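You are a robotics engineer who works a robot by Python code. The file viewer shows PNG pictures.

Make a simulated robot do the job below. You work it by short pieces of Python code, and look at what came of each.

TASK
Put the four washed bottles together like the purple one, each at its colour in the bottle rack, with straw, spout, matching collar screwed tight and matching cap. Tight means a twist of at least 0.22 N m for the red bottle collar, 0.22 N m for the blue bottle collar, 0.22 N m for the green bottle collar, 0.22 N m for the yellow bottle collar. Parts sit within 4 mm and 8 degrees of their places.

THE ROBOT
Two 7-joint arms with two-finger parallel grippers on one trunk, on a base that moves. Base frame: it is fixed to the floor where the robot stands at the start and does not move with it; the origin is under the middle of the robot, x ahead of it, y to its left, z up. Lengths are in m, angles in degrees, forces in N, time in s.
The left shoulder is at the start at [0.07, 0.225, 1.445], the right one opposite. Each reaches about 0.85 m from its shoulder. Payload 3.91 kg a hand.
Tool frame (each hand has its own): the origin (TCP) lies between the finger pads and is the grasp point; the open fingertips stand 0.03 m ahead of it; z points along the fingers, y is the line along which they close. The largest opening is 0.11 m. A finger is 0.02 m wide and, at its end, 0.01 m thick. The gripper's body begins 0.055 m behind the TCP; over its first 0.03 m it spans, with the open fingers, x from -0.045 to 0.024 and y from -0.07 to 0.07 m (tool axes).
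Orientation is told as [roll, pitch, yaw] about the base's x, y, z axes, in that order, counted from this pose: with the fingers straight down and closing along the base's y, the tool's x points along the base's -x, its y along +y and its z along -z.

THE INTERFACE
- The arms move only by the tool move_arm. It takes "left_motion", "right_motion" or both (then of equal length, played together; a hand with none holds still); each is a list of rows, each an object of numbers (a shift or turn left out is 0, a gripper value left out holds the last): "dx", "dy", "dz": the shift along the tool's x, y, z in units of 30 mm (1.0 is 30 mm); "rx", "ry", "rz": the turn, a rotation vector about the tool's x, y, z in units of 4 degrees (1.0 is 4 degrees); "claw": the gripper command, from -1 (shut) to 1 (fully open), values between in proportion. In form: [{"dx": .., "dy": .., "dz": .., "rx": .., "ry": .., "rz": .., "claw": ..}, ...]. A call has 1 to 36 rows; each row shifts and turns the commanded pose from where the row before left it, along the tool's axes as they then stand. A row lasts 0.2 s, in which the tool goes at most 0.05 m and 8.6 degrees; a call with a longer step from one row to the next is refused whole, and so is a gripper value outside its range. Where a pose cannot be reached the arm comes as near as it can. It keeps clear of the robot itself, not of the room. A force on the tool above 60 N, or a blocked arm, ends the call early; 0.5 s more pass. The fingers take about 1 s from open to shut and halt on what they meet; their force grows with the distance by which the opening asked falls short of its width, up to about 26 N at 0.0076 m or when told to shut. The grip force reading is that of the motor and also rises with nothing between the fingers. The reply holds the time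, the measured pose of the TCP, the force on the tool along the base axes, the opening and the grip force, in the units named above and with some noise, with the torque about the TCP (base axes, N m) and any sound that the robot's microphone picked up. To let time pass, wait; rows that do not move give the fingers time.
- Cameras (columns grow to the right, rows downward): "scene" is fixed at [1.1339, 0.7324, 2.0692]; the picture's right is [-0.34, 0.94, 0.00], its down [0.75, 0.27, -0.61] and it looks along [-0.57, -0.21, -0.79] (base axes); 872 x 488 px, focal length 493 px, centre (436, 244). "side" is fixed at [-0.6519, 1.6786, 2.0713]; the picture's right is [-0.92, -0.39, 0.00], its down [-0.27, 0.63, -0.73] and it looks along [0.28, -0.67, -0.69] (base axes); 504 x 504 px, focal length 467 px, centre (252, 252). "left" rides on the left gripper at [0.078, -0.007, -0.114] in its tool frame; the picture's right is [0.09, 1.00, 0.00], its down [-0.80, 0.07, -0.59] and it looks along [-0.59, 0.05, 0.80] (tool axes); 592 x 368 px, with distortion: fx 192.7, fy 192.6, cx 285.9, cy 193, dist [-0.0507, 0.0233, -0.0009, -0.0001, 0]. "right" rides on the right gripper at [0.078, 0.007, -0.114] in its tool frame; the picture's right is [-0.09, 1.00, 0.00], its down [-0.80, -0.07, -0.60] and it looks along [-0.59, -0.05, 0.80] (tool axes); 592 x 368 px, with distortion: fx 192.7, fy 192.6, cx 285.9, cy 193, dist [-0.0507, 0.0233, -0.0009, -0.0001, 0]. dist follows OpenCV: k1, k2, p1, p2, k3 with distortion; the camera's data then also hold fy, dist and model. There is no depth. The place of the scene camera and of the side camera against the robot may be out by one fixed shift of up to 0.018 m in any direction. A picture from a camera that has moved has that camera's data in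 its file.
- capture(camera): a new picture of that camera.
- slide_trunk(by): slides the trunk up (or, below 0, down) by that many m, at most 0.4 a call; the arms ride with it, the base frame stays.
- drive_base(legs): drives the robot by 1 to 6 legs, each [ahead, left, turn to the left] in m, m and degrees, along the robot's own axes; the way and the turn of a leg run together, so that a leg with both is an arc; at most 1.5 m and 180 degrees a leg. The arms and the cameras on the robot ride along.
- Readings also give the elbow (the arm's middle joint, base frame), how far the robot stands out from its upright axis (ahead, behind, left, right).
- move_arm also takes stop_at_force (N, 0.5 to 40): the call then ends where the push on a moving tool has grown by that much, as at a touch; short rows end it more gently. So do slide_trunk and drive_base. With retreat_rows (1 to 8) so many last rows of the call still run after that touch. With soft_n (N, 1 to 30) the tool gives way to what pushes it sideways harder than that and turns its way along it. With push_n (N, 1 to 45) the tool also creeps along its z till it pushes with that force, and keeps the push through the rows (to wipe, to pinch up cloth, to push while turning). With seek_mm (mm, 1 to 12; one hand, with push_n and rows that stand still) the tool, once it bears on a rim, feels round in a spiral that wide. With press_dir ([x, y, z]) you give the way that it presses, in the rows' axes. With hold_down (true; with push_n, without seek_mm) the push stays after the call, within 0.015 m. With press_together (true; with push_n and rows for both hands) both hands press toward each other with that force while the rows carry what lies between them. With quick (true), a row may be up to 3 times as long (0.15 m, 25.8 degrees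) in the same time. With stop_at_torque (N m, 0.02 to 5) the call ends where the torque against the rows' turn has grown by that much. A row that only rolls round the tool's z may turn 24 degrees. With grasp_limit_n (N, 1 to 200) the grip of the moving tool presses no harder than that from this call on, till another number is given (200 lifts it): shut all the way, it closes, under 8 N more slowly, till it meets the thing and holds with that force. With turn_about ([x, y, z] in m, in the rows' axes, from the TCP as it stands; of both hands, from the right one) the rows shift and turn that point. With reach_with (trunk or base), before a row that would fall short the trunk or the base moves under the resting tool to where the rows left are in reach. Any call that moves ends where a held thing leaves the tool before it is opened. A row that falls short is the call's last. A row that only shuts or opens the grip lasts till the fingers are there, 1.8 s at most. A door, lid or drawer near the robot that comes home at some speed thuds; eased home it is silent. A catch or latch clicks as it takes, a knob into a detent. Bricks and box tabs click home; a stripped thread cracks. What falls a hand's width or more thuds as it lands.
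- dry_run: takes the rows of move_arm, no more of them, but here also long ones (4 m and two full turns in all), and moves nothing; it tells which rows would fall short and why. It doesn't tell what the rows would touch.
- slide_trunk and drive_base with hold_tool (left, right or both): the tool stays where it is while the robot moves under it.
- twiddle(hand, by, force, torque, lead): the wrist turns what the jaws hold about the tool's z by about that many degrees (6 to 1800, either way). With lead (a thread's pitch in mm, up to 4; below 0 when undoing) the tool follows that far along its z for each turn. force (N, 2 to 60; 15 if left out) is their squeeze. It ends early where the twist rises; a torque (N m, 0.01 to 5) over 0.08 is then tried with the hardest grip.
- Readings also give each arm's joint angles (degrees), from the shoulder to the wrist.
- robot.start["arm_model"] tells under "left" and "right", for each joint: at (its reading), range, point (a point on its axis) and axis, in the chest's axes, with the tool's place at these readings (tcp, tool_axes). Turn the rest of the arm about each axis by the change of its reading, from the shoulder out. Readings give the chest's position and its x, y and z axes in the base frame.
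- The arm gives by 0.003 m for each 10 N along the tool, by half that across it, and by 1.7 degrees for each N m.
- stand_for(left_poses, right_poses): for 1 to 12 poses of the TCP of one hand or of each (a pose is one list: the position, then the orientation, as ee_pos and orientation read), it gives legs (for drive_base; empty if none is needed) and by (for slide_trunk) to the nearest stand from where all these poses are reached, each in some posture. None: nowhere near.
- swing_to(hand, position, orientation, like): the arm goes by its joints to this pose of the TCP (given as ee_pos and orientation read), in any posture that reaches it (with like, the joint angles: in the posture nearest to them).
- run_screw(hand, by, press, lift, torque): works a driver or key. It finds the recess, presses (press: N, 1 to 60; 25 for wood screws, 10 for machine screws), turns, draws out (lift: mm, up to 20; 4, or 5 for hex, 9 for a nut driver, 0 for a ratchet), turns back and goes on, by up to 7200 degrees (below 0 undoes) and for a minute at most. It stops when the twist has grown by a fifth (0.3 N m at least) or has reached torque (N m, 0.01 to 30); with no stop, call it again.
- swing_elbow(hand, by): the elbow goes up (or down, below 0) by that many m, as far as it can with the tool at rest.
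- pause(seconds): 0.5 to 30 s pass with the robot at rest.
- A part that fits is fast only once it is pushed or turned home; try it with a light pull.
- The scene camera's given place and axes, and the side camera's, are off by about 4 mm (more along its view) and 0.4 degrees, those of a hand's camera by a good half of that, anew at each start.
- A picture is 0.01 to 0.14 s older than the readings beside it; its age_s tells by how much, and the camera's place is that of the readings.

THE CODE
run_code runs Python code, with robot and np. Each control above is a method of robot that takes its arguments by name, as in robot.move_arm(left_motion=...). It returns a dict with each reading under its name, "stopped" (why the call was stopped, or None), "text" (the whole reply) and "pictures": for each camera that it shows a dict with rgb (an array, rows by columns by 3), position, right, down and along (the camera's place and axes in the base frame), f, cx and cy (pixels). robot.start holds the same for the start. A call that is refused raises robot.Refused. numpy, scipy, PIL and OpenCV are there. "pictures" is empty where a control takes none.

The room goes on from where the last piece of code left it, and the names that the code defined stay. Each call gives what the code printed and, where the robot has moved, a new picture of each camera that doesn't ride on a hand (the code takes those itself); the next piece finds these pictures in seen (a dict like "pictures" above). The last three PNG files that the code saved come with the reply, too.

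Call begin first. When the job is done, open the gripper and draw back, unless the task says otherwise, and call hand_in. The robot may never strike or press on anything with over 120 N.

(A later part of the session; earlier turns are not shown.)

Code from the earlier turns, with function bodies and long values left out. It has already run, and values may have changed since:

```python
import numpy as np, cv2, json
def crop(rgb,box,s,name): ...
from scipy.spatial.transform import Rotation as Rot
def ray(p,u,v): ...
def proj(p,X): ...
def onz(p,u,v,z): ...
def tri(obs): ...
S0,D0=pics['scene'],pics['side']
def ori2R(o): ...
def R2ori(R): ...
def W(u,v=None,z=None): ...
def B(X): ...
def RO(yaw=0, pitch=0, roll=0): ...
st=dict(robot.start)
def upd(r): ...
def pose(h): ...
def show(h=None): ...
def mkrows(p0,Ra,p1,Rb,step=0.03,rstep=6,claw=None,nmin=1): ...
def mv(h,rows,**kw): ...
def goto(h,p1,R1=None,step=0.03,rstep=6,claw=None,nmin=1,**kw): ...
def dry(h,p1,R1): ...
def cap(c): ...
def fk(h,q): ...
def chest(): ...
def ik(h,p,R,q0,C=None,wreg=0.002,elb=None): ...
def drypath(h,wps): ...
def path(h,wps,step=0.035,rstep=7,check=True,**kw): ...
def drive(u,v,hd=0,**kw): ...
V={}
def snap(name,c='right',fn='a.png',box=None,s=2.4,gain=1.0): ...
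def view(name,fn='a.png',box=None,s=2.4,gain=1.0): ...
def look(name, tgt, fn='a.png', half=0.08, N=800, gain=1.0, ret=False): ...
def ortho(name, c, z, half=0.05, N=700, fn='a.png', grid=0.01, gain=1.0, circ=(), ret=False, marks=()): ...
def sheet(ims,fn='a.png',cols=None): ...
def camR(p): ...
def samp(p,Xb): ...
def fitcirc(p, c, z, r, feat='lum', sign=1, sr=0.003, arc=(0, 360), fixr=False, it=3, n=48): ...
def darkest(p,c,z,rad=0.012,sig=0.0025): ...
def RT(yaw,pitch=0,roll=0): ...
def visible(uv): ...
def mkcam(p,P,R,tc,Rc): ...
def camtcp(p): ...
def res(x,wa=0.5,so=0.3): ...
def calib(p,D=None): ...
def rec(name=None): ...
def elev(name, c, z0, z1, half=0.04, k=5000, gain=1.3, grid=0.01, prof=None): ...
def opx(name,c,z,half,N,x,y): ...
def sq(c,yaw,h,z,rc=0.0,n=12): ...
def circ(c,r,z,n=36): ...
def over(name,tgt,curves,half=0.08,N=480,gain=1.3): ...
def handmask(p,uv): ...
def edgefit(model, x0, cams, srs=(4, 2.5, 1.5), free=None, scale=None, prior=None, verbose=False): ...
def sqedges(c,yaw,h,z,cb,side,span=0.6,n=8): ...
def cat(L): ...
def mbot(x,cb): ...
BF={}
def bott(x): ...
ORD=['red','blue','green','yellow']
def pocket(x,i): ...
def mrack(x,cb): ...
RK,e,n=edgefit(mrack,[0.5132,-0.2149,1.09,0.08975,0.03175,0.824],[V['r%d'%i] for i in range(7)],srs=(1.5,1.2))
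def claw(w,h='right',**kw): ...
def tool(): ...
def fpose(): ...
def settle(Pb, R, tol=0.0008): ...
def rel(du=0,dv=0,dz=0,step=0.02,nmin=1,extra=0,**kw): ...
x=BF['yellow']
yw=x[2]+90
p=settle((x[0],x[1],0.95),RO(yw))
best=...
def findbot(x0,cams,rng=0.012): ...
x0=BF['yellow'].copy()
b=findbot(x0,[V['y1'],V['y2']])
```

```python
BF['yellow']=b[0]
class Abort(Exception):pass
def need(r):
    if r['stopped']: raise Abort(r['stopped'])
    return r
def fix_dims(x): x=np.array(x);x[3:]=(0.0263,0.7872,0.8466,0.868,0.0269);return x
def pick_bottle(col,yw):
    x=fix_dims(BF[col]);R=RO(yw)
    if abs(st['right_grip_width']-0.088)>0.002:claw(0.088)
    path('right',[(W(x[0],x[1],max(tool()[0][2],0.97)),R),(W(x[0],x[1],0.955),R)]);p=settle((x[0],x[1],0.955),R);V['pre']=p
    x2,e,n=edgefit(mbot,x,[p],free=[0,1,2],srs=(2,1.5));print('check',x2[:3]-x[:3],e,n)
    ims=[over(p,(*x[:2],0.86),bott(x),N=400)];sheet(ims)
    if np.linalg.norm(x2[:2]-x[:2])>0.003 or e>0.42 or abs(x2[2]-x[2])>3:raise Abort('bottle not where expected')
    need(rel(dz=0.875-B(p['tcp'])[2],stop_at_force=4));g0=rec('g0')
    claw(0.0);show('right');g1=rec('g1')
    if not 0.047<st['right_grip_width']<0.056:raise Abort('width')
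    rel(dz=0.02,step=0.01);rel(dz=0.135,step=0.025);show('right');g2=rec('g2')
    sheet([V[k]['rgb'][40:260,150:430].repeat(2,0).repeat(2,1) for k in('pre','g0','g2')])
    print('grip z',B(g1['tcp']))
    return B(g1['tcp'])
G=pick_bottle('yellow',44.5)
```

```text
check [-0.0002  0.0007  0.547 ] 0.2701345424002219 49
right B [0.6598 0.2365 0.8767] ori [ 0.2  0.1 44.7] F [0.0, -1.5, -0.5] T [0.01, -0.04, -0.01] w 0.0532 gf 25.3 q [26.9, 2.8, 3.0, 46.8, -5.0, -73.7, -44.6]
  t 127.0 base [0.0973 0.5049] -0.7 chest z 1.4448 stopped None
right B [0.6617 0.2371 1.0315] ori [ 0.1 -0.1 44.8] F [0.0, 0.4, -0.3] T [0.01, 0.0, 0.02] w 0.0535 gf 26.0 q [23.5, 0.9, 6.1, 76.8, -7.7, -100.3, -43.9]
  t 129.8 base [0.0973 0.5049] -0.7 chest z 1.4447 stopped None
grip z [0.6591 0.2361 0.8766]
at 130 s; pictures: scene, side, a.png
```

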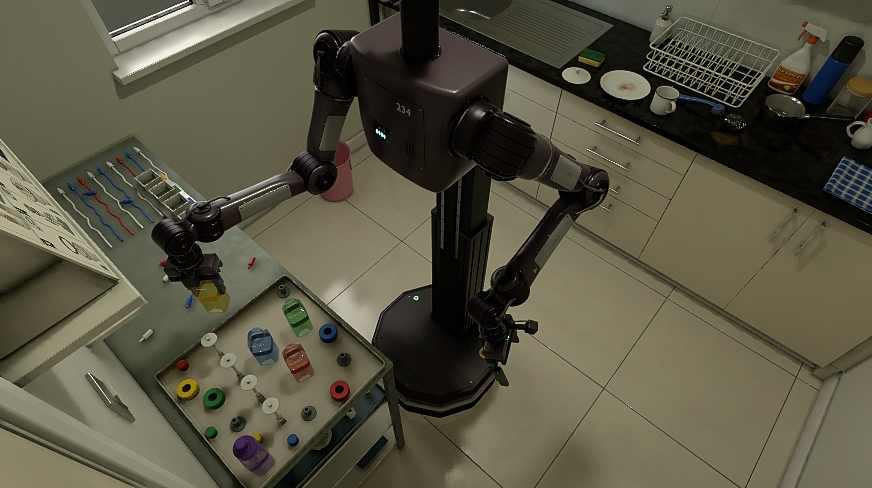

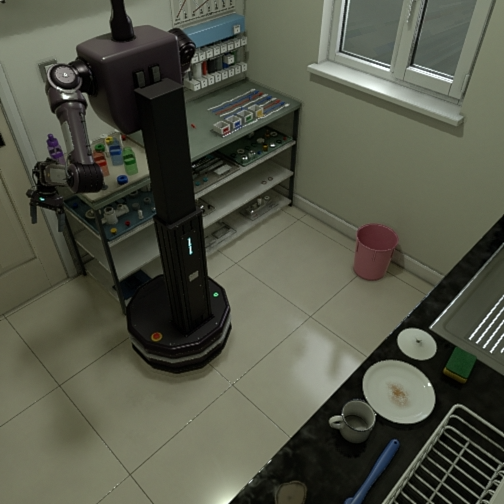

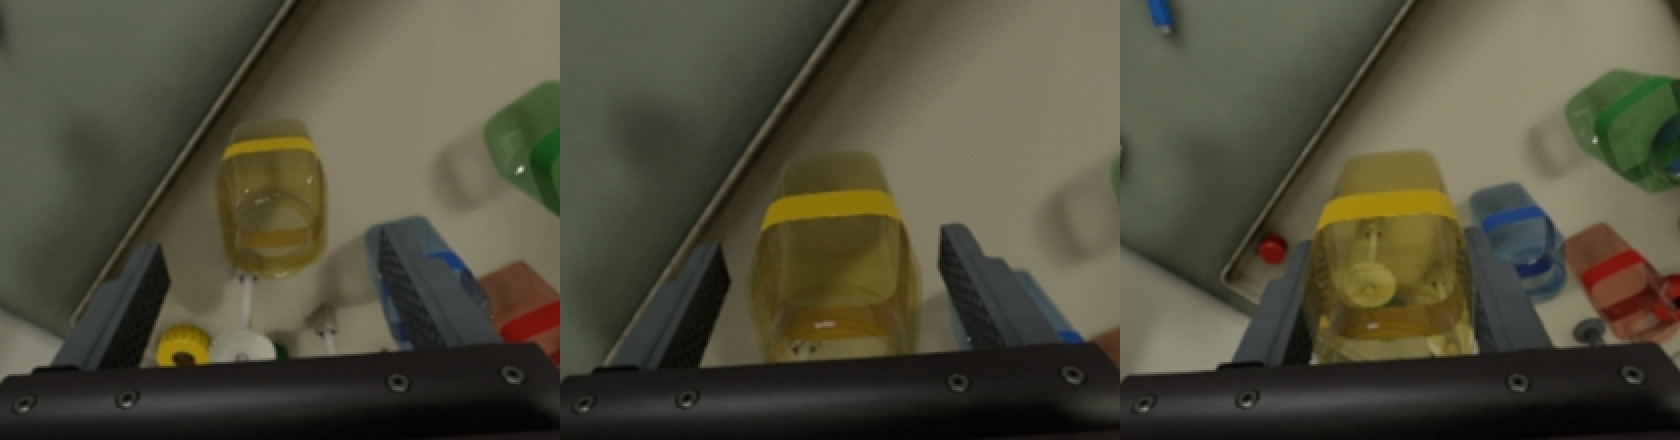

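```python
RY=91.2
def mheld(x,cb):
    u,v,yaw,dz=x[:4]
    return cat([sqedges((u,v),yaw,0.0269,0.8466+dz,cb,1,0.65),sqedges((u,v),yaw,0.0269,0.868+dz,cb,1,0.65)])
def to_rack(i,z=1.03):
    P,o=tool();bu,bv=B([*st['robot x, y, heading'][:2],0])[:2]
    path('right',[(W(bu+0.42,min(max(P[1],bv-0.33),bv-0.12),max(P[2],z)),RO(RY))])
    need(drive(0.10,-0.14))
def hover_bottle(col,G):
    i=ORD.index(col);c=pocket(RK,i);zh=G[2]+0.052
    path('right',[(W(*c,1.03),RO(RY)),(W(*c,zh),RO(RY))]);p=settle((*c,zh),RO(RY));V['h']=p;T=B(p['tcp']);dz=T[2]-G[2]
    xb,e,n=edgefit(mheld,[T[0],T[1],RY-90,dz],[p],free=[0],srs=(3,2)) if 0 else edgefit(mheld,[T[0],T[1],RY-90,dz],[p],free=[1,2],srs=(3,2,1.5));print('bottle-tcp',xb[:2]-T[:2],xb[2],e,n)
    xr,e,n=edgefit(mrack,RK,[p],srs=(1.5,1.2),free=[0,1]);print('rack',xr[:2]-RK[:2],e,n)
    print('tcp-pocket',T[:2]-c)
    sheet([over(p,(*c,0.85),[sq(c,RK[2],RK[4],RK[5]),np.vstack([sq(xb,xb[2],0.0269,z+dz,0.008) for z in(0.8466,0.868)]),sq(xb,xb[2],0.0265,0.786+dz,0.008)],half=0.07,N=700)])
    return xb,c
to_rack(3);xb,c=hover_bottle('yellow',G);show('right')
```

```text
bottle-tcp [0.     0.0011] 2.1017606855864392 0.40452025686145754 16
rack [ 0.     -0.0001] 0.10362375919283151 38
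tcp-pocket [ 0.0003 -0.0005]
right B [ 0.5192 -0.4847  0.9285] ori [ 0.1  0.1 91.2] F [0.6, 0.1, -1.1] T [-0.02, -0.02, 0.02] w 0.0535 gf 25.5 q [-1.8, -0.1, 20.1, 90.9, -26.6, -88.9, -85.5]
  t 138.5 base [ 0.0967 -0.1596] -0.6 chest z 1.4462 stopped None
at 139 s; pictures: scene, side, a.png
```

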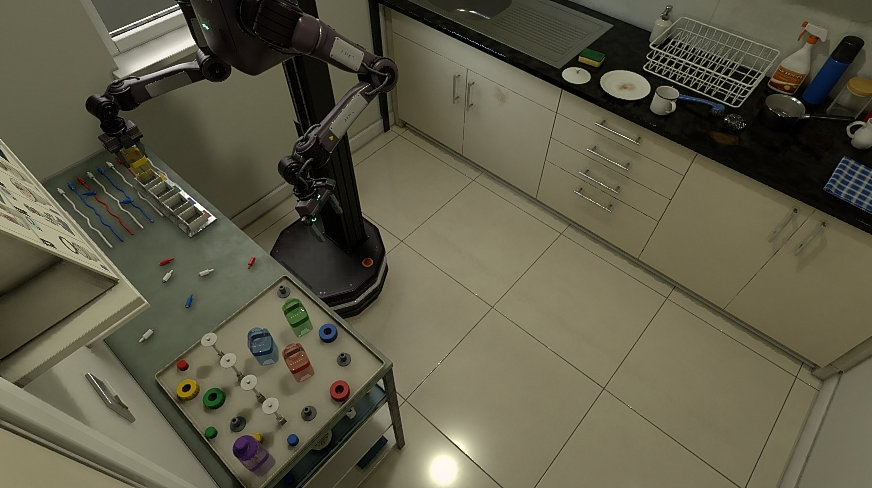

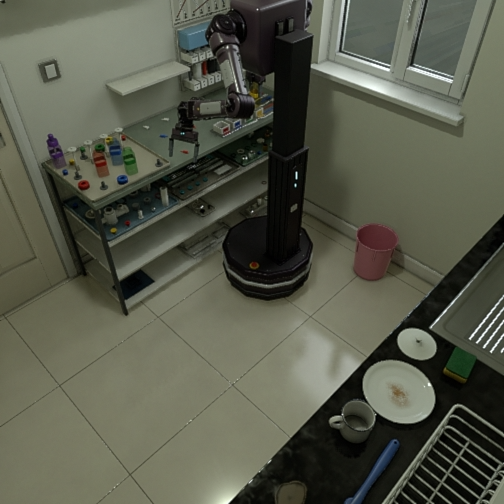

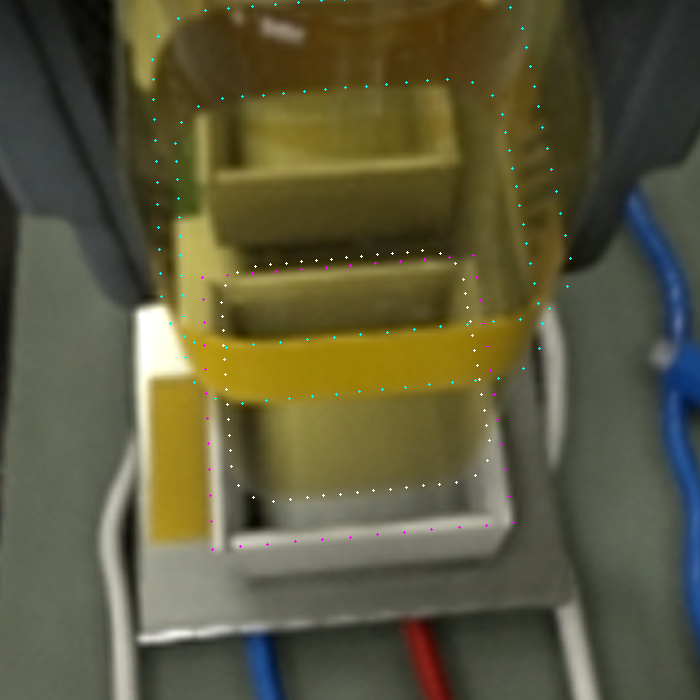

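```python
rel(dz=-0.046,dv=-0.0005,step=0.008,stop_at_force=5);show('right')
if not st['stopped']:
    rel(dz=-0.014,step=0.001,stop_at_force=3);show('right')
p=rec('h2');print(B(p['tcp']),G)
sheet([over(p,(*c,0.85),[sq(c,RK[2],RK[4],RK[5])],half=0.07,N=500)])
```

```text
right B [ 0.5176 -0.4857  0.8836] ori [-0.4  0.  91.3] F [3.1, -0.4, 0.7] T [-0.03, -0.12, -0.01] w 0.0535 gf 25.7 q [-2.1, 3.3, 16.8, 83.0, -24.9, -80.6, -84.1]
  t 140.7 base [ 0.0967 -0.1597] -0.6 chest z 1.4462 stopped None
STOP: stopped in row 5 (right hand): the force on the tool changed by as much as was asked; the commanded pose now lies on the row's line, as far along as the tool got
right B [ 0.5179 -0.4854  0.8825] ori [-0.2  0.  91.3] F [1.9, -1.6, -0.9] T [-0.08, -0.09, 0.0] w 0.0535 gf 25.1 q [-1.9, 3.5, 16.4, 82.5, -24.7, -80.5, -83.9]
  t 142.2 base [ 0.0966 -0.1596] -0.6 chest z 1.4461 stopped stopped in row 5 (right hand): the force on the tool changed by as much as was asked; the commanded pose now lies on the row's line, as far along as the tool got
[ 0.518  -0.4851  0.8819] [0.6591 0.2361 0.8766]
at 142 s; pictures: scene, side, a.png
```

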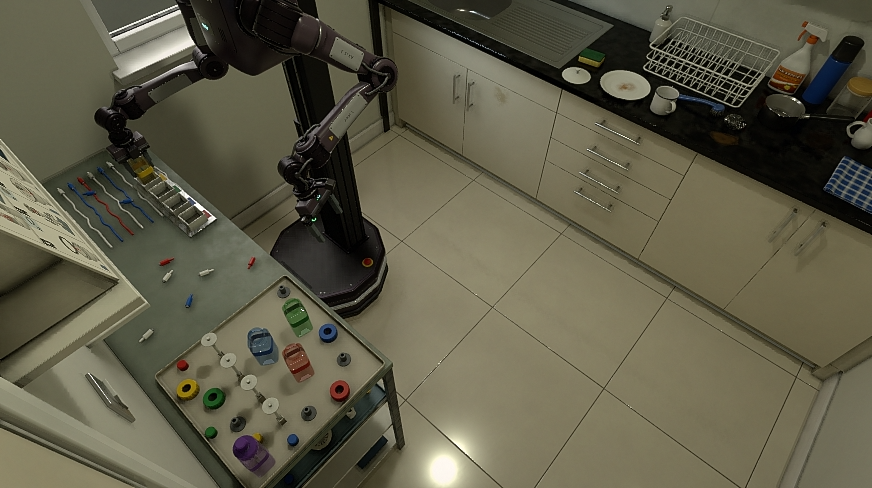

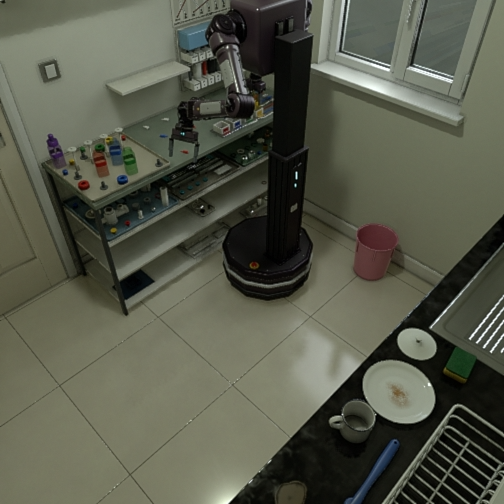

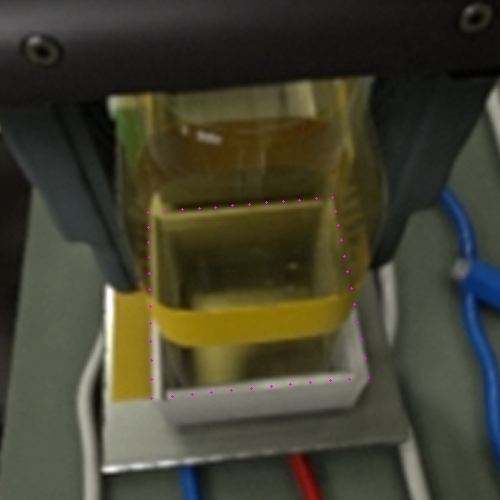

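```python
def force():
    upd(robot.pause(seconds=0.6));return B(st['right_wrist_force']),B(st['right_torque'])
print(force())
rel(du=0.0007);print(force())
for k in range(5):
    rel(dz=-0.001);f,t=force();print(tool()[0],f,t)
    if f[2]>5:break
```

```text
(array([ 1.5197, -0.5837, -0.9   ]), array([ 0.0161, -0.1226,  0.02  ]))
(array([0.9868, 0.4962, 0.5   ]), array([-0.011 ,  0.0279,  0.01  ]))
[ 0.5186 -0.4841  0.8821] [ 0.5554 -0.3186  1.9   ] [ 0.0553 -0.0857  0.05  ]
[ 0.5187 -0.4843  0.882 ] [-0.7979  0.1156  3.8   ] [ 0.0925 -0.0711  0.03  ]
[ 0.5187 -0.4845  0.882 ] [-0.4426  0.578   5.4   ] [0.0725 0.007  0.03  ]
at 147 s; pictures: scene, side
```

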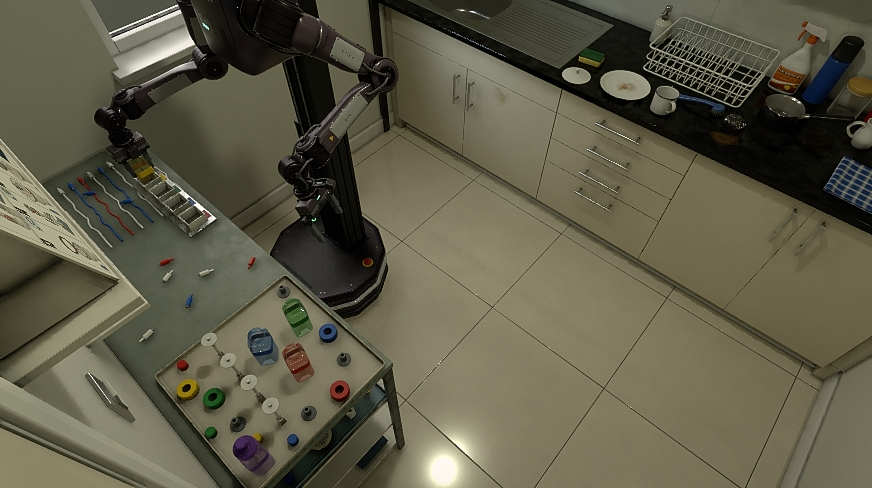

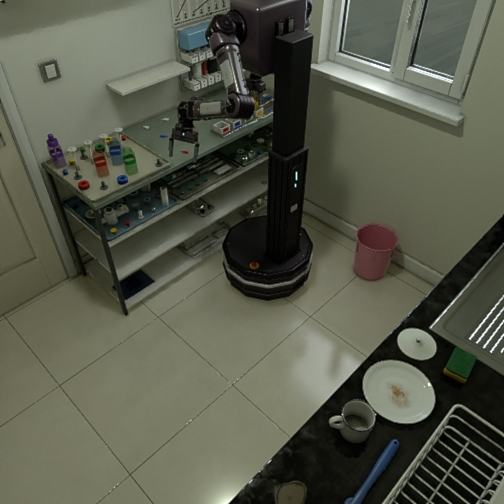

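```python
def release(w,up,back=0.002):
    if back:rel(dz=back)
    claw(w);need(rel(dz=up,step=0.02))
release(0.088,0.10);rec('ry');show('right')
def to_tray(bv,bu=0.10,z=1.02):
    P,o=tool();b0=B([*st['robot x, y, heading'][:2],0])[:2]
    path('right',[(W(P[0],P[1],max(P[2],z)),None),(W(b0[0]+0.42,b0[1]-0.225,max(P[2],z)),RO(RY))])
    need(drive(bu,bv))
to_tray(0.58)
G=pick_bottle('green',BF['green'][2]+90)
```

```text
right B [ 0.5178 -0.4829  0.9814] ori [ 0.  -0.1 90.8] F [0.1, -0.3, -0.6] T [-0.01, 0.04, 0.02] w 0.0885 gf 0.1 q [-0.4, -4.8, 24.3, 99.4, -29.7, -98.0, -86.6]
  t 150.2 base [ 0.0967 -0.1596] -0.6 chest z 1.4459 stopped None
off target by 0.0052 0.1
check [-0.0003  0.0004 -0.0105] 0.21273292906385738 52
right B [0.5296 0.3621 0.8749] ori [ 0.   0.  77.5] F [0.9, 0.2, 0.8] T [0.1, -0.01, -0.04] w 0.0534 gf 25.5 q [-1.8, 3.6, -1.8, 82.3, -20.4, -79.7, -55.9]
  t 163.2 base [0.1031 0.5779] -0.5 chest z 1.445 stopped None
right B [0.5305 0.3636 1.0277] ori [ 0.   0.  77.4] F [-0.2, 0.3, -0.6] T [0.0, 0.0, 0.02] w 0.0534 gf 25.6 q [-2.0, -6.9, 6.9, 107.4, -24.9, -105.8, -60.9]
  t 165.8 base [0.1031 0.5779] -0.5 chest z 1.4455 stopped None
grip z [0.5298 0.3633 0.8744]
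at 166 s; pictures: scene, side, a.png
```

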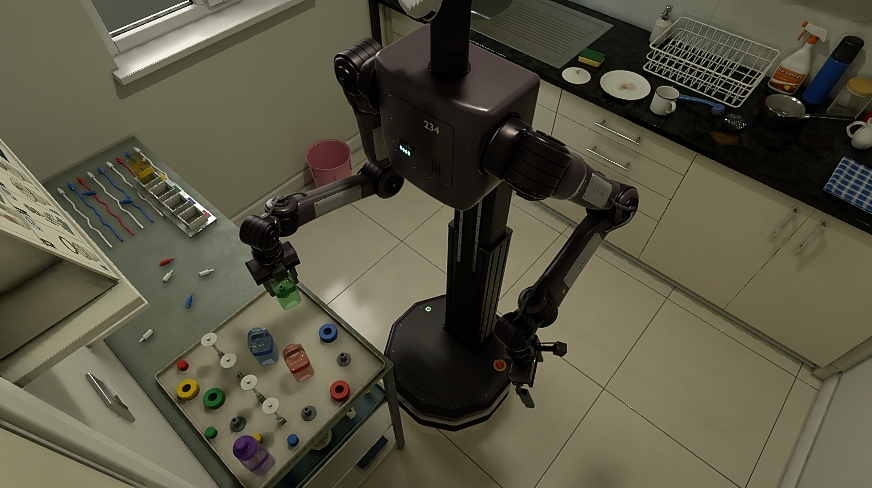

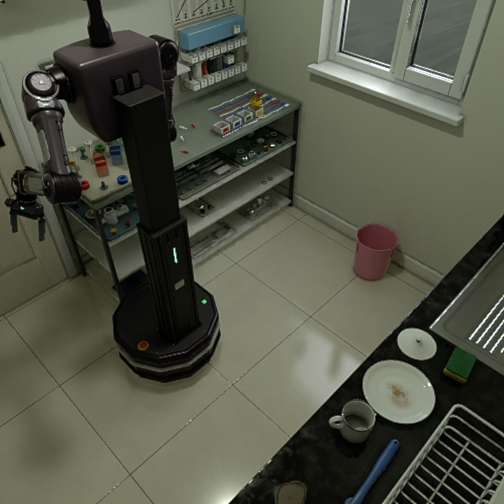

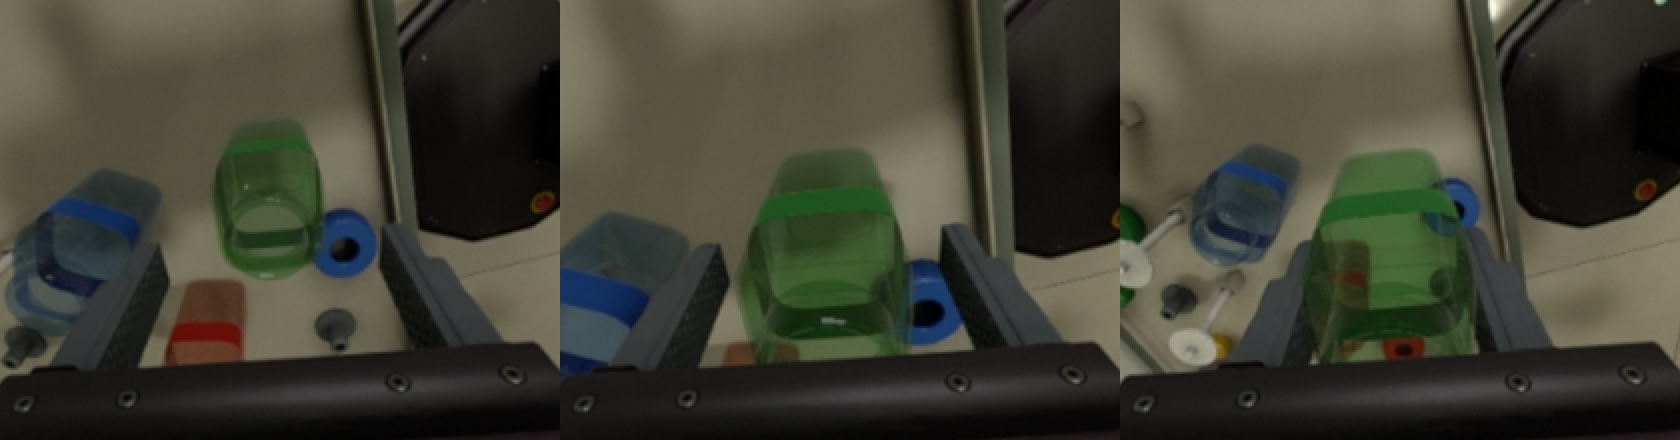

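```python
def press_down(fmax=4.5,n=8,step=0.001):
    for k in range(n):
        f,t=force()
        if f[2]>fmax:break
        rel(dz=-step)
    print('pressed',tool()[0],f,t);return f
def set_bottle(col,G):
    to_rack(0);xb,c=hover_bottle(col,G)
    d=c-xb[:2]
    if np.abs(d).max()>0.003:raise Abort('offset')
    T=B(V['h']['tcp'])
    need(rel(du=d[0],dv=d[1]))
    r=rel(dz=G[2]+0.0085-T[2],step=0.008,stop_at_force=5);show('right')
    if r['stopped']:raise Abort('early')
    f=press_down()
    if f[2]<4 or abs(tool()[0][2]-G[2]-0.0055)>0.003:raise Abort('depth')
    release(0.088,0.10);rec('r'+col)
set_bottle('green',G)
```

```text
bottle-tcp [ 0.     -0.0004] 2.2155761169385317 0.2678144238811937 16
rack [-0.0007 -0.0005] 0.07780843991437895 41
tcp-pocket [-0.0001  0.0015]
right B [ 0.518  -0.3948  0.8838] ori [ 0.1 -0.2 91. ] F [-2.6, 0.0, -0.7] T [-0.01, 0.14, -0.06] w 0.0534 gf 25.7 q [-4.6, 3.5, 6.7, 86.1, -27.6, -80.9, -70.2]
  t 176.2 base [ 0.1004 -0.1391] 0.0 chest z 1.4463 stopped None
pressed [ 0.5175 -0.3934  0.8811] [-3.2621 -2.3598  6.5   ] [-0.1142  0.1807 -0.11  ]
at 187 s; pictures: scene, side, a.png
```

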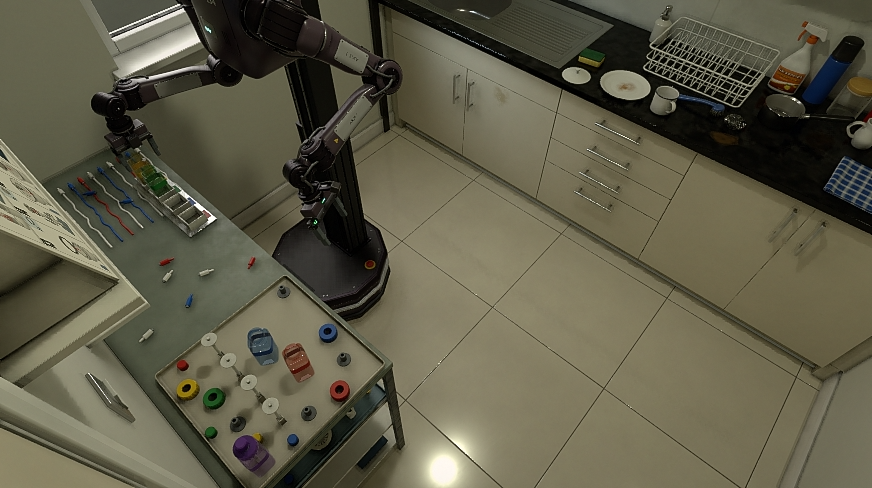

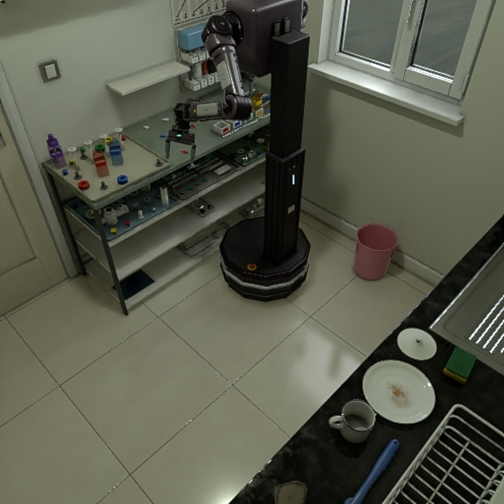

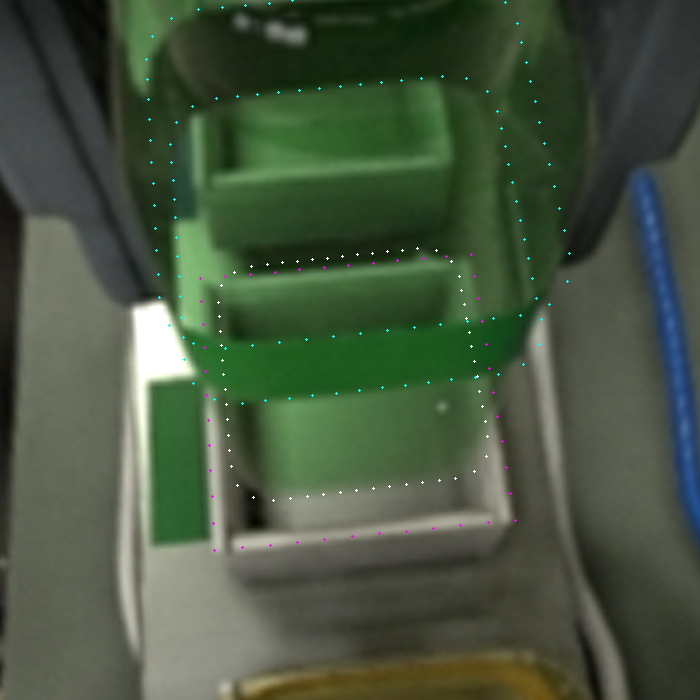

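```python
def hover_bottle(col,G):
    i=ORD.index(col);c=pocket(RK,i);zh=G[2]+0.052
    path('right',[(W(*c,1.03),RO(RY)),(W(*c,zh),RO(RY))]);p=settle((*c,zh),RO(RY));V['h']=p;T=B(p['tcp']);dz=T[2]-G[2]
    xb,e,n=edgefit(mheld,[T[0],T[1],RY-90,dz],[p],free=[1,2],srs=(3,2,1.5));print('bottle-tcp',xb[:2]-T[:2],xb[2],e,n)
    xr,e,n=edgefit(mrack,RK,[p],srs=(1.5,1.2),free=[0,1]);print('rack',xr[:2]-RK[:2],e,n)
    if np.abs(xr[:2]-RK[:2]).max()>0.002 or e>0.3:raise Abort('rack')
    c=pocket(xr,i);print('tcp-pocket',T[:2]-c)
    sheet([over(p,(*c,0.85),[sq(c,RK[2],RK[4],RK[5]),np.vstack([sq(xb,xb[2],0.0269,z+dz,0.008) for z in(0.8466,0.868)]),sq(xb,xb[2],0.0265,0.786+dz,0.008)],half=0.07,N=450)],'b.png')
    return xb,c
to_tray(0.58)
G=pick_bottle('blue',BF['blue'][2]+90)
set_bottle('blue',G)
```

```text
check [0.0001 0.0002 0.342 ] 0.21362081848265213 50
right B [0.6472 0.3637 0.8726] ori [ 0.   0.2 54.1] F [0.5, -0.8, 0.2] T [0.07, 0.0, 0.02] w 0.0535 gf 25.6 q [21.5, 1.4, -4.5, 54.2, -11.5, -75.3, -40.2]
  t 200.3 base [0.1086 0.572 ] -1.0 chest z 1.4465 stopped None
right B [0.6492 0.3621 1.0287] ori [ 0.   0.2 54.1] F [-0.4, 0.0, -0.4] T [-0.01, 0.01, -0.02] w 0.0535 gf 25.2 q [18.8, -2.6, 2.1, 82.7, -15.9, -101.9, -40.7]
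  t 202.9 base [0.1086 0.572 ] -1.0 chest z 1.4465 stopped None
grip z [0.6472 0.3633 0.8729]
off target by 0.0036 0.2
bottle-tcp [ 0.     -0.0003] 2.071883221549089 0.3511884103575723 15
rack [-0.0007  0.0005] 0.10354686627214045 40
tcp-pocket [0.0008 0.0004]
right B [ 0.5145 -0.304   0.8834] ori [-0.2  0.  91.5] F [0.4, 0.0, 0.7] T [0.0, 0.01, -0.02] w 0.0535 gf 25.5 q [-1.5, 5.1, -10.3, 84.1, -29.0, -80.4, -52.8]
  t 214.1 base [ 0.0981 -0.1481] -0.5 chest z 1.4447 stopped None
pressed [ 0.5146 -0.3055  0.8788] [-1.1165 -0.4398  6.2   ] [0.0138 0.1559 0.    ]
at 224 s; pictures: scene, side, a.png, b.png
```

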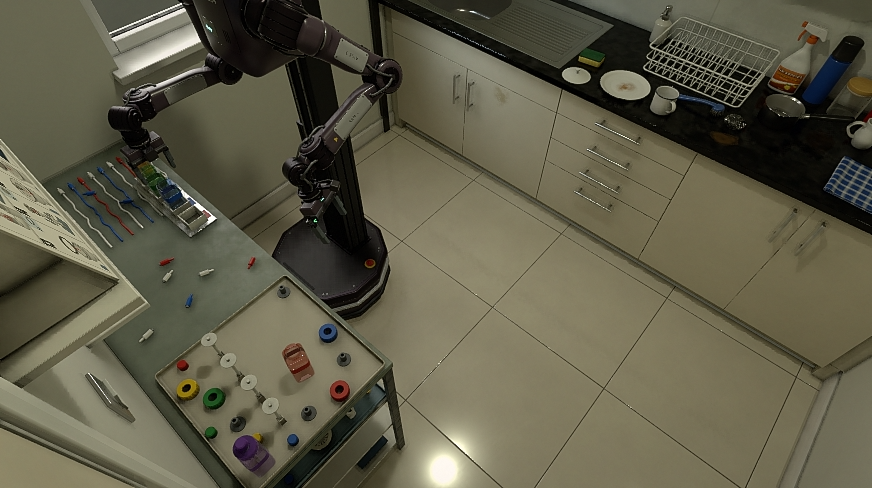

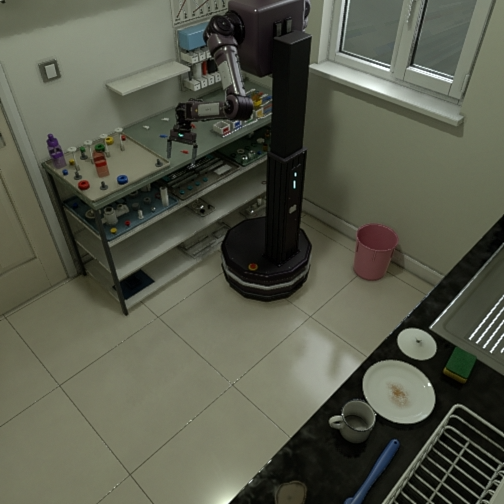

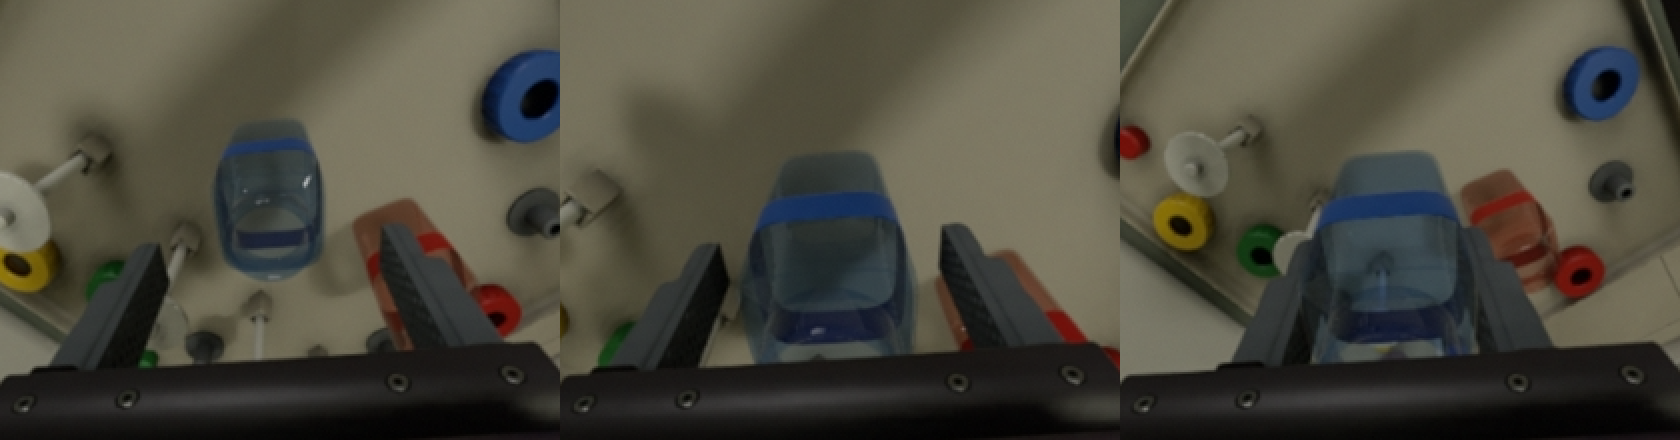

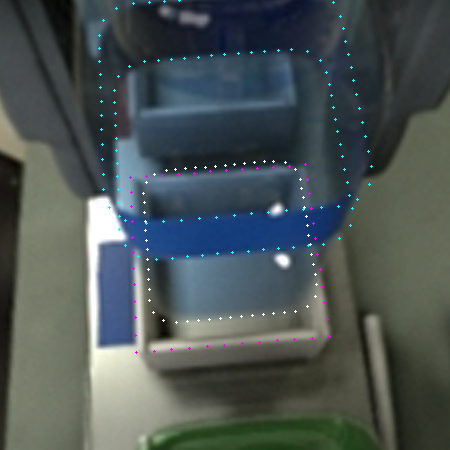

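```python
to_tray(0.66)
G=pick_bottle('red',BF['red'][2]+90)
set_bottle('red',G)
```

```text
off target by 0.0039 0.4
check [-0.0001  0.0004  0.0637] 0.16205247931650835 52
right B [0.6146 0.4707 0.8764] ori [ 0.1  0.2 73.3] F [-0.7, 0.2, 2.0] T [0.06, 0.03, 0.0] w 0.0535 gf 25.8 q [16.5, 3.2, -5.4, 61.6, -20.5, -77.0, -49.3]
  t 237.3 base [0.0969 0.6716] -0.2 chest z 1.4462 stopped None
right B [0.614  0.4704 1.0301] ori [ 0.   0.2 73.3] F [0.0, 0.6, -0.8] T [-0.01, 0.01, -0.01] w 0.0535 gf 25.7 q [14.6, -4.9, 5.1, 88.5, -26.5, -103.9, -51.5]
  t 239.8 base [0.0969 0.6716] -0.2 chest z 1.4461 stopped None
grip z [0.6138 0.4707 0.8758]
bottle-tcp [ 0.     -0.0012] 1.5314255449586134 0.30030077571770336 16
rack [-0.0001 -0.0004] 0.09999541900327263 24
tcp-pocket [0.0003 0.0004]
right B [ 0.5126 -0.2134  0.8857] ori [-0.1  0.1 91.1] F [0.4, 0.3, -1.2] T [0.04, -0.03, 0.0] w 0.0535 gf 25.7 q [3.5, 2.7, -25.8, 80.0, -25.3, -81.0, -40.3]
  t 251.1 base [ 0.106  -0.1591] 0.2 chest z 1.4457 stopped None
pressed [ 0.5124 -0.2133  0.8826] [-2.1569 -0.5272  8.3   ] [0.0324 0.1632 0.02  ]
at 262 s; pictures: scene, side, a.png, b.png
```

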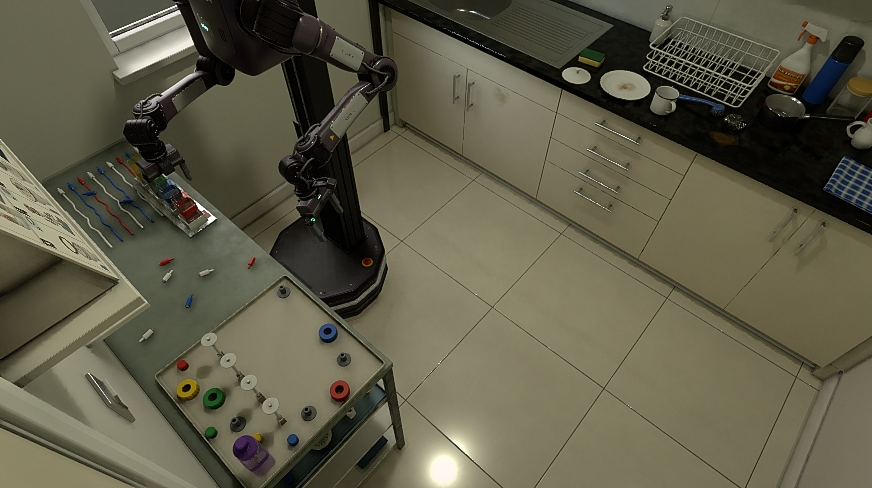

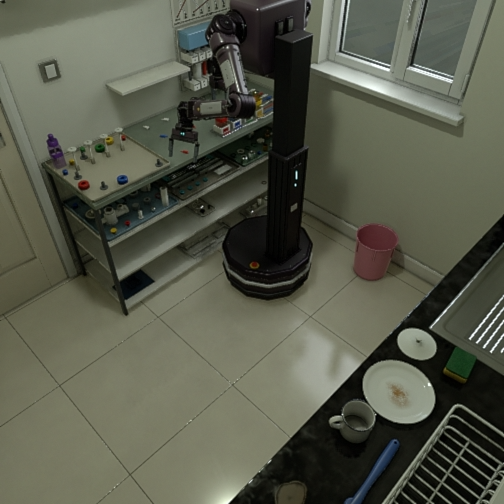

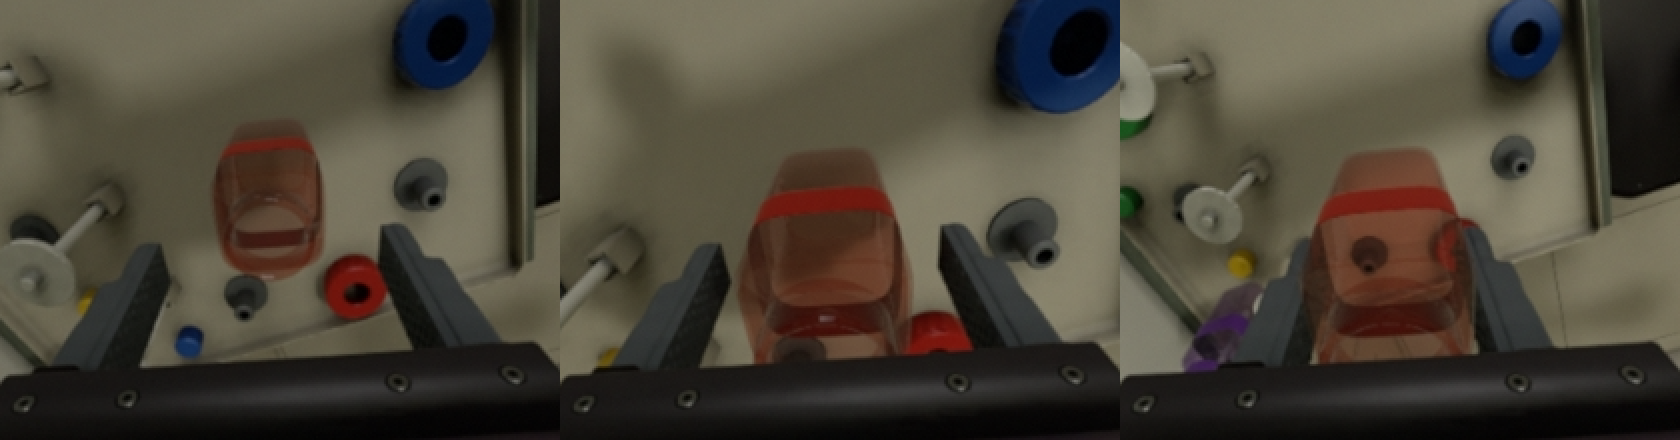

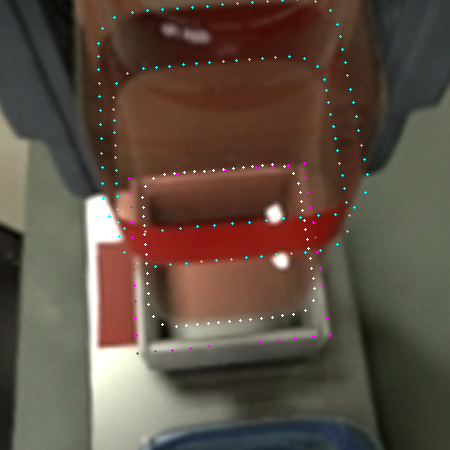

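```python
claw(0.11)
rk=[]
for i,(P,o) in enumerate([((0.515,-0.28,0.99),(90,)),((0.515,-0.38,0.99),(90,)),((0.515,-0.47,0.99),(90,)),((0.515,-0.55,0.99),(90,)),((0.50,-0.45,0.99),(30,-20)),((0.49,-0.42,0.98),(0,-35)),((0.49,-0.27,0.98),(0,-35))]):
    path('right',[(W(*P),RO(*o))]);rec('k%d'%i);rk.append('k%d'%i)
NK={}
def mbot2(x,cb):
    u,v,yaw,h,z0,z1,z2,hb=x
    return cat([sqedges((u,v),yaw,hb,z1,cb,1),sqedges((u,v),yaw,hb,z2,cb,1),sqedges((u,v),yaw,hb,z1,cb,-1),sqedges((u,v),yaw,hb,z2,cb,-1)])
for i,col in enumerate(ORD):
    c=pocket(RK,i);x,e,n=edgefit(mbot2,[*c,1.2,0.0263,0.793,0.8526,0.874,0.0269],[V[k] for k in rk],srs=(2,1.5),free=[0,1,2,5,6]);NK[col]=x;print(col,x,x[:2]-c,e,n)
sheet([elev('k6',NK['red'],0.80,0.95,prof=[(0.02,0.919)]),elev('k6',NK['blue'],0.80,0.95),elev('k5',NK['green'],0.80,0.95),elev('k5',NK['yellow'],0.80,0.95)])
sheet([ortho(k,NK[c],0.919,0.035,400,ret=True,gain=1.3,circ=[(*NK[c][:2],0.02)]) for k,c in (('k0','red'),('k1','blue'),('k2','green'),('k3','yellow'))],'b.png')
```

```text
off target by 0.0032 0.2
off target by 0.0042 0.2
Traceback (most recent call last):
  File "code41", line 5, in <module>
    path('right',[(W(*P),RO(*o))]);rec('k%d'%i);rk.append('k%d'%i)
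    ~~~~^^^^^^^^^^^^^^^^^^^^^^^^^^
  File "code10", line 9, in path
    if 'every row' not in t: raise Exception(t)
                             ^^^^^^^^^^^^^^^^^^
Exception: right hand would fall short: row 9, 10 (row 9: the arm would meet the robot's body; short by 0.011 m and 6.0 degrees; another posture of the arm reaches the last pose; with reach_with the robot looks for a place from which the rows are in reach)
at 267 s; pictures: scene, side
```

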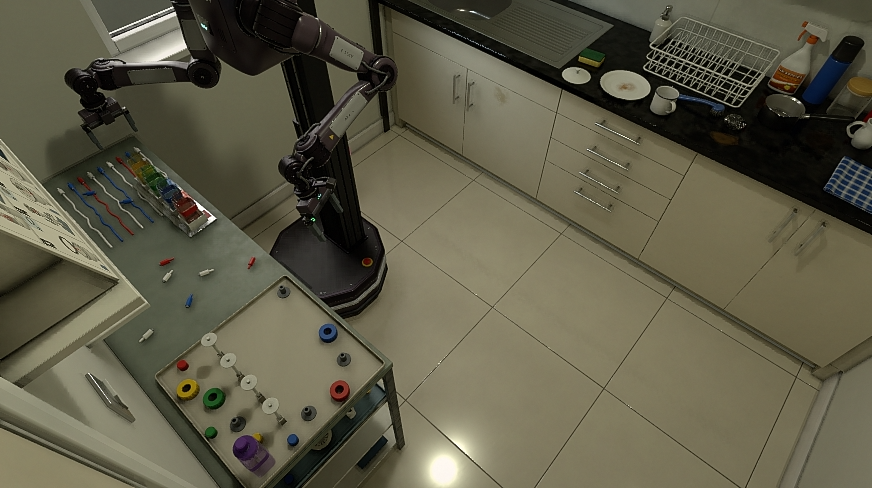

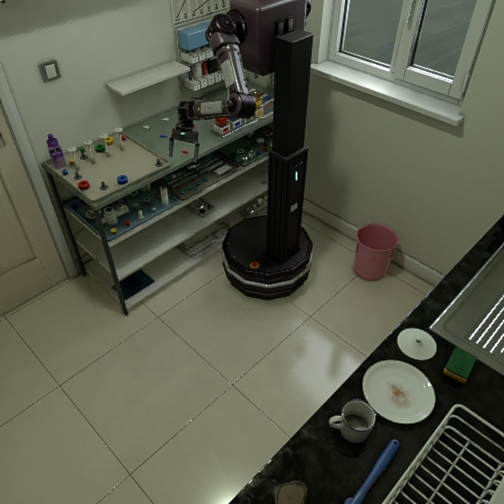

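```python
show('right')
path('right',[(W(0.53,-0.38,0.99),RO(90))])
for i,(P,o) in enumerate([((0.53,-0.40,0.985),(30,-25)),((0.50,-0.42,0.98),(0,-35)),((0.50,-0.27,0.98),(0,-35))]):
    path('right',[(W(*P),RO(*o))]);rec('k%d'%(i+4));rk.append('k%d'%(i+4))
NK={}
def mbot2(x,cb):
    u,v,yaw,h,z0,z1,z2,hb=x
    return cat([sqedges((u,v),yaw,hb,z1,cb,1),sqedges((u,v),yaw,hb,z2,cb,1),sqedges((u,v),yaw,hb,z1,cb,-1),sqedges((u,v),yaw,hb,z2,cb,-1)])
for i,col in enumerate(ORD):
    c=pocket(RK,i);x,e,n=edgefit(mbot2,[*c,1.2,0.0263,0.793,0.8526,0.874,0.0269],[V[k] for k in rk],srs=(2,1.5),free=[0,1,2,5,6]);NK[col]=x;print(col,x,x[:2]-c,e,n)
sheet([elev('k6',NK['red'],0.80,0.95,prof=[(0.02,0.919)]),elev('k6',NK['blue'],0.80,0.95),elev('k5',NK['green'],0.80,0.95),elev('k5',NK['yellow'],0.80,0.95)])
sheet([ortho(k,NK[c],0.919,0.035,400,ret=True,gain=1.3,circ=[(*NK[c][:2],0.02)]) for k,c in (('k0','red'),('k1','blue'),('k2','green'),('k3','yellow'))],'b.png')
```

```text
right B [ 0.5184 -0.5522  0.9888] ori [-0.1 -0.1 90.2] F [-0.8, 0.0, -0.2] T [-0.01, 0.01, 0.01] w 0.1101 gf 0.1 q [5.4, -3.7, 38.0, 95.4, -39.7, -99.5, -88.6]
  t 267.2 base [ 0.1059 -0.1592] 0.2 chest z 1.446 stopped None
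off target by 0.0064 0.6
Traceback (most recent call last):
  File "code42", line 5, in <module>
    path('right',[(W(*P),RO(*o))]);rec('k%d'%(i+4));rk.append('k%d'%(i+4))
    ~~~~^^^^^^^^^^^^^^^^^^^^^^^^^^
  File "code10", line 9, in path
    if 'every row' not in t: raise Exception(t)
                             ^^^^^^^^^^^^^^^^^^
Exception: right hand would fall short: row 6, 7, 8, 9, 10 (row 6: the arm would meet the robot's body; short by 0.001 m and 3.0 degrees; another posture of the arm reaches the last pose; with reach_with the robot looks for a place from which the rows are in reach)
at 269 s; pictures: scene, side
```

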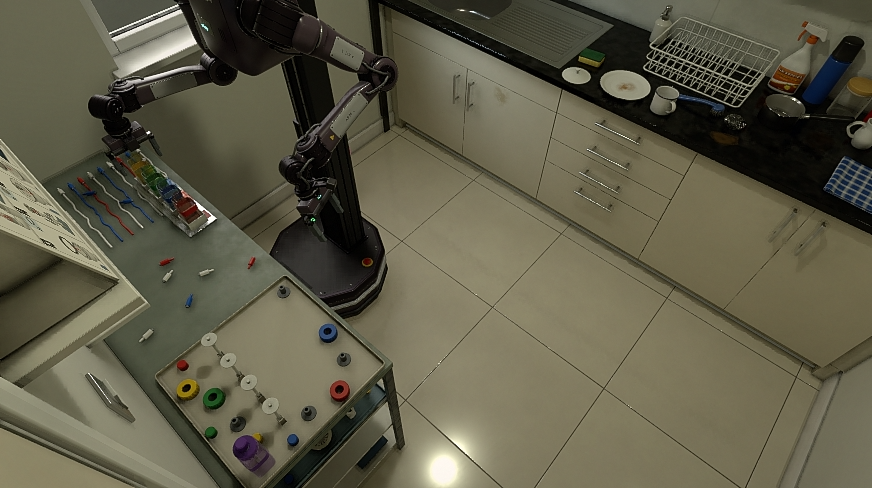

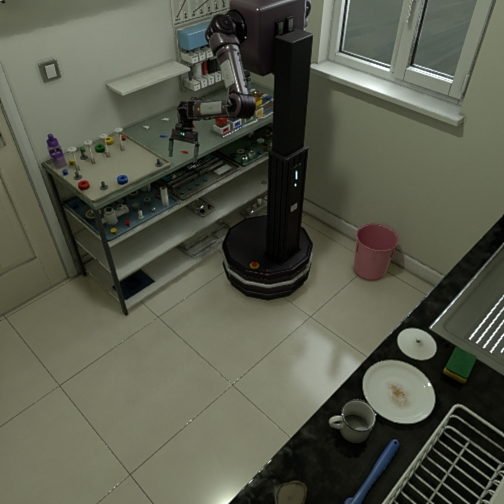

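```python
show('right');upd(robot.pause(seconds=0.5));show('right');print(B(st['right_elbow']))
r=upd(robot.swing_elbow(hand='right',by=0.02));show('right');print(B(st['right_elbow']))
print(drypath('right',[(W(0.53,-0.40,0.985),RO(30,-25))]))
```

```text
right B [ 0.5272 -0.3743  0.9889] ori [ 0.4  0.5 90. ] F [-0.2, 0.1, 0.3] T [0.01, -0.01, 0.01] w 0.1101 gf 0.1 q [-2.5, -5.8, 9.3, 101.6, -35.1, -100.1, -64.9]
  t 268.6 base [ 0.106  -0.1591] 0.2 chest z 1.4458 stopped None
right B [ 0.5273 -0.3747  0.989 ] ori [ 0.4  0.3 90.1] F [-0.4, 0.2, -0.2] T [0.0, -0.01, 0.01] w 0.1101 gf 0.1 q [-2.5, -6.0, 9.6, 101.6, -35.2, -100.1, -65.2]
  t 269.1 base [ 0.1059 -0.1592] 0.2 chest z 1.4458 stopped None
[ 0.1787 -0.3571  1.1472]
right B [ 0.5282 -0.3766  0.9909] ori [ 0.2  0.3 89.6] F [0.2, 0.3, -0.2] T [0.04, -0.02, 0.0] w 0.1101 gf 0.1 q [8.6, 16.8, -31.1, 93.8, 81.7, -108.7, -141.0]
  t 271.5 base [ 0.1059 -0.1592] 0.2 chest z 1.446 stopped None
[ 0.2347 -0.4605  1.1614]
(5, "right hand would fall short: row 3, 4, 5 (row 3: the arm would meet the robot's body; short by 0.001 m and 3.0 degrees; another posture of the arm reaches the last pose; with reach_with the robot looks for a place from which the rows are in reach)")
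at 272 s; pictures: scene, side
```

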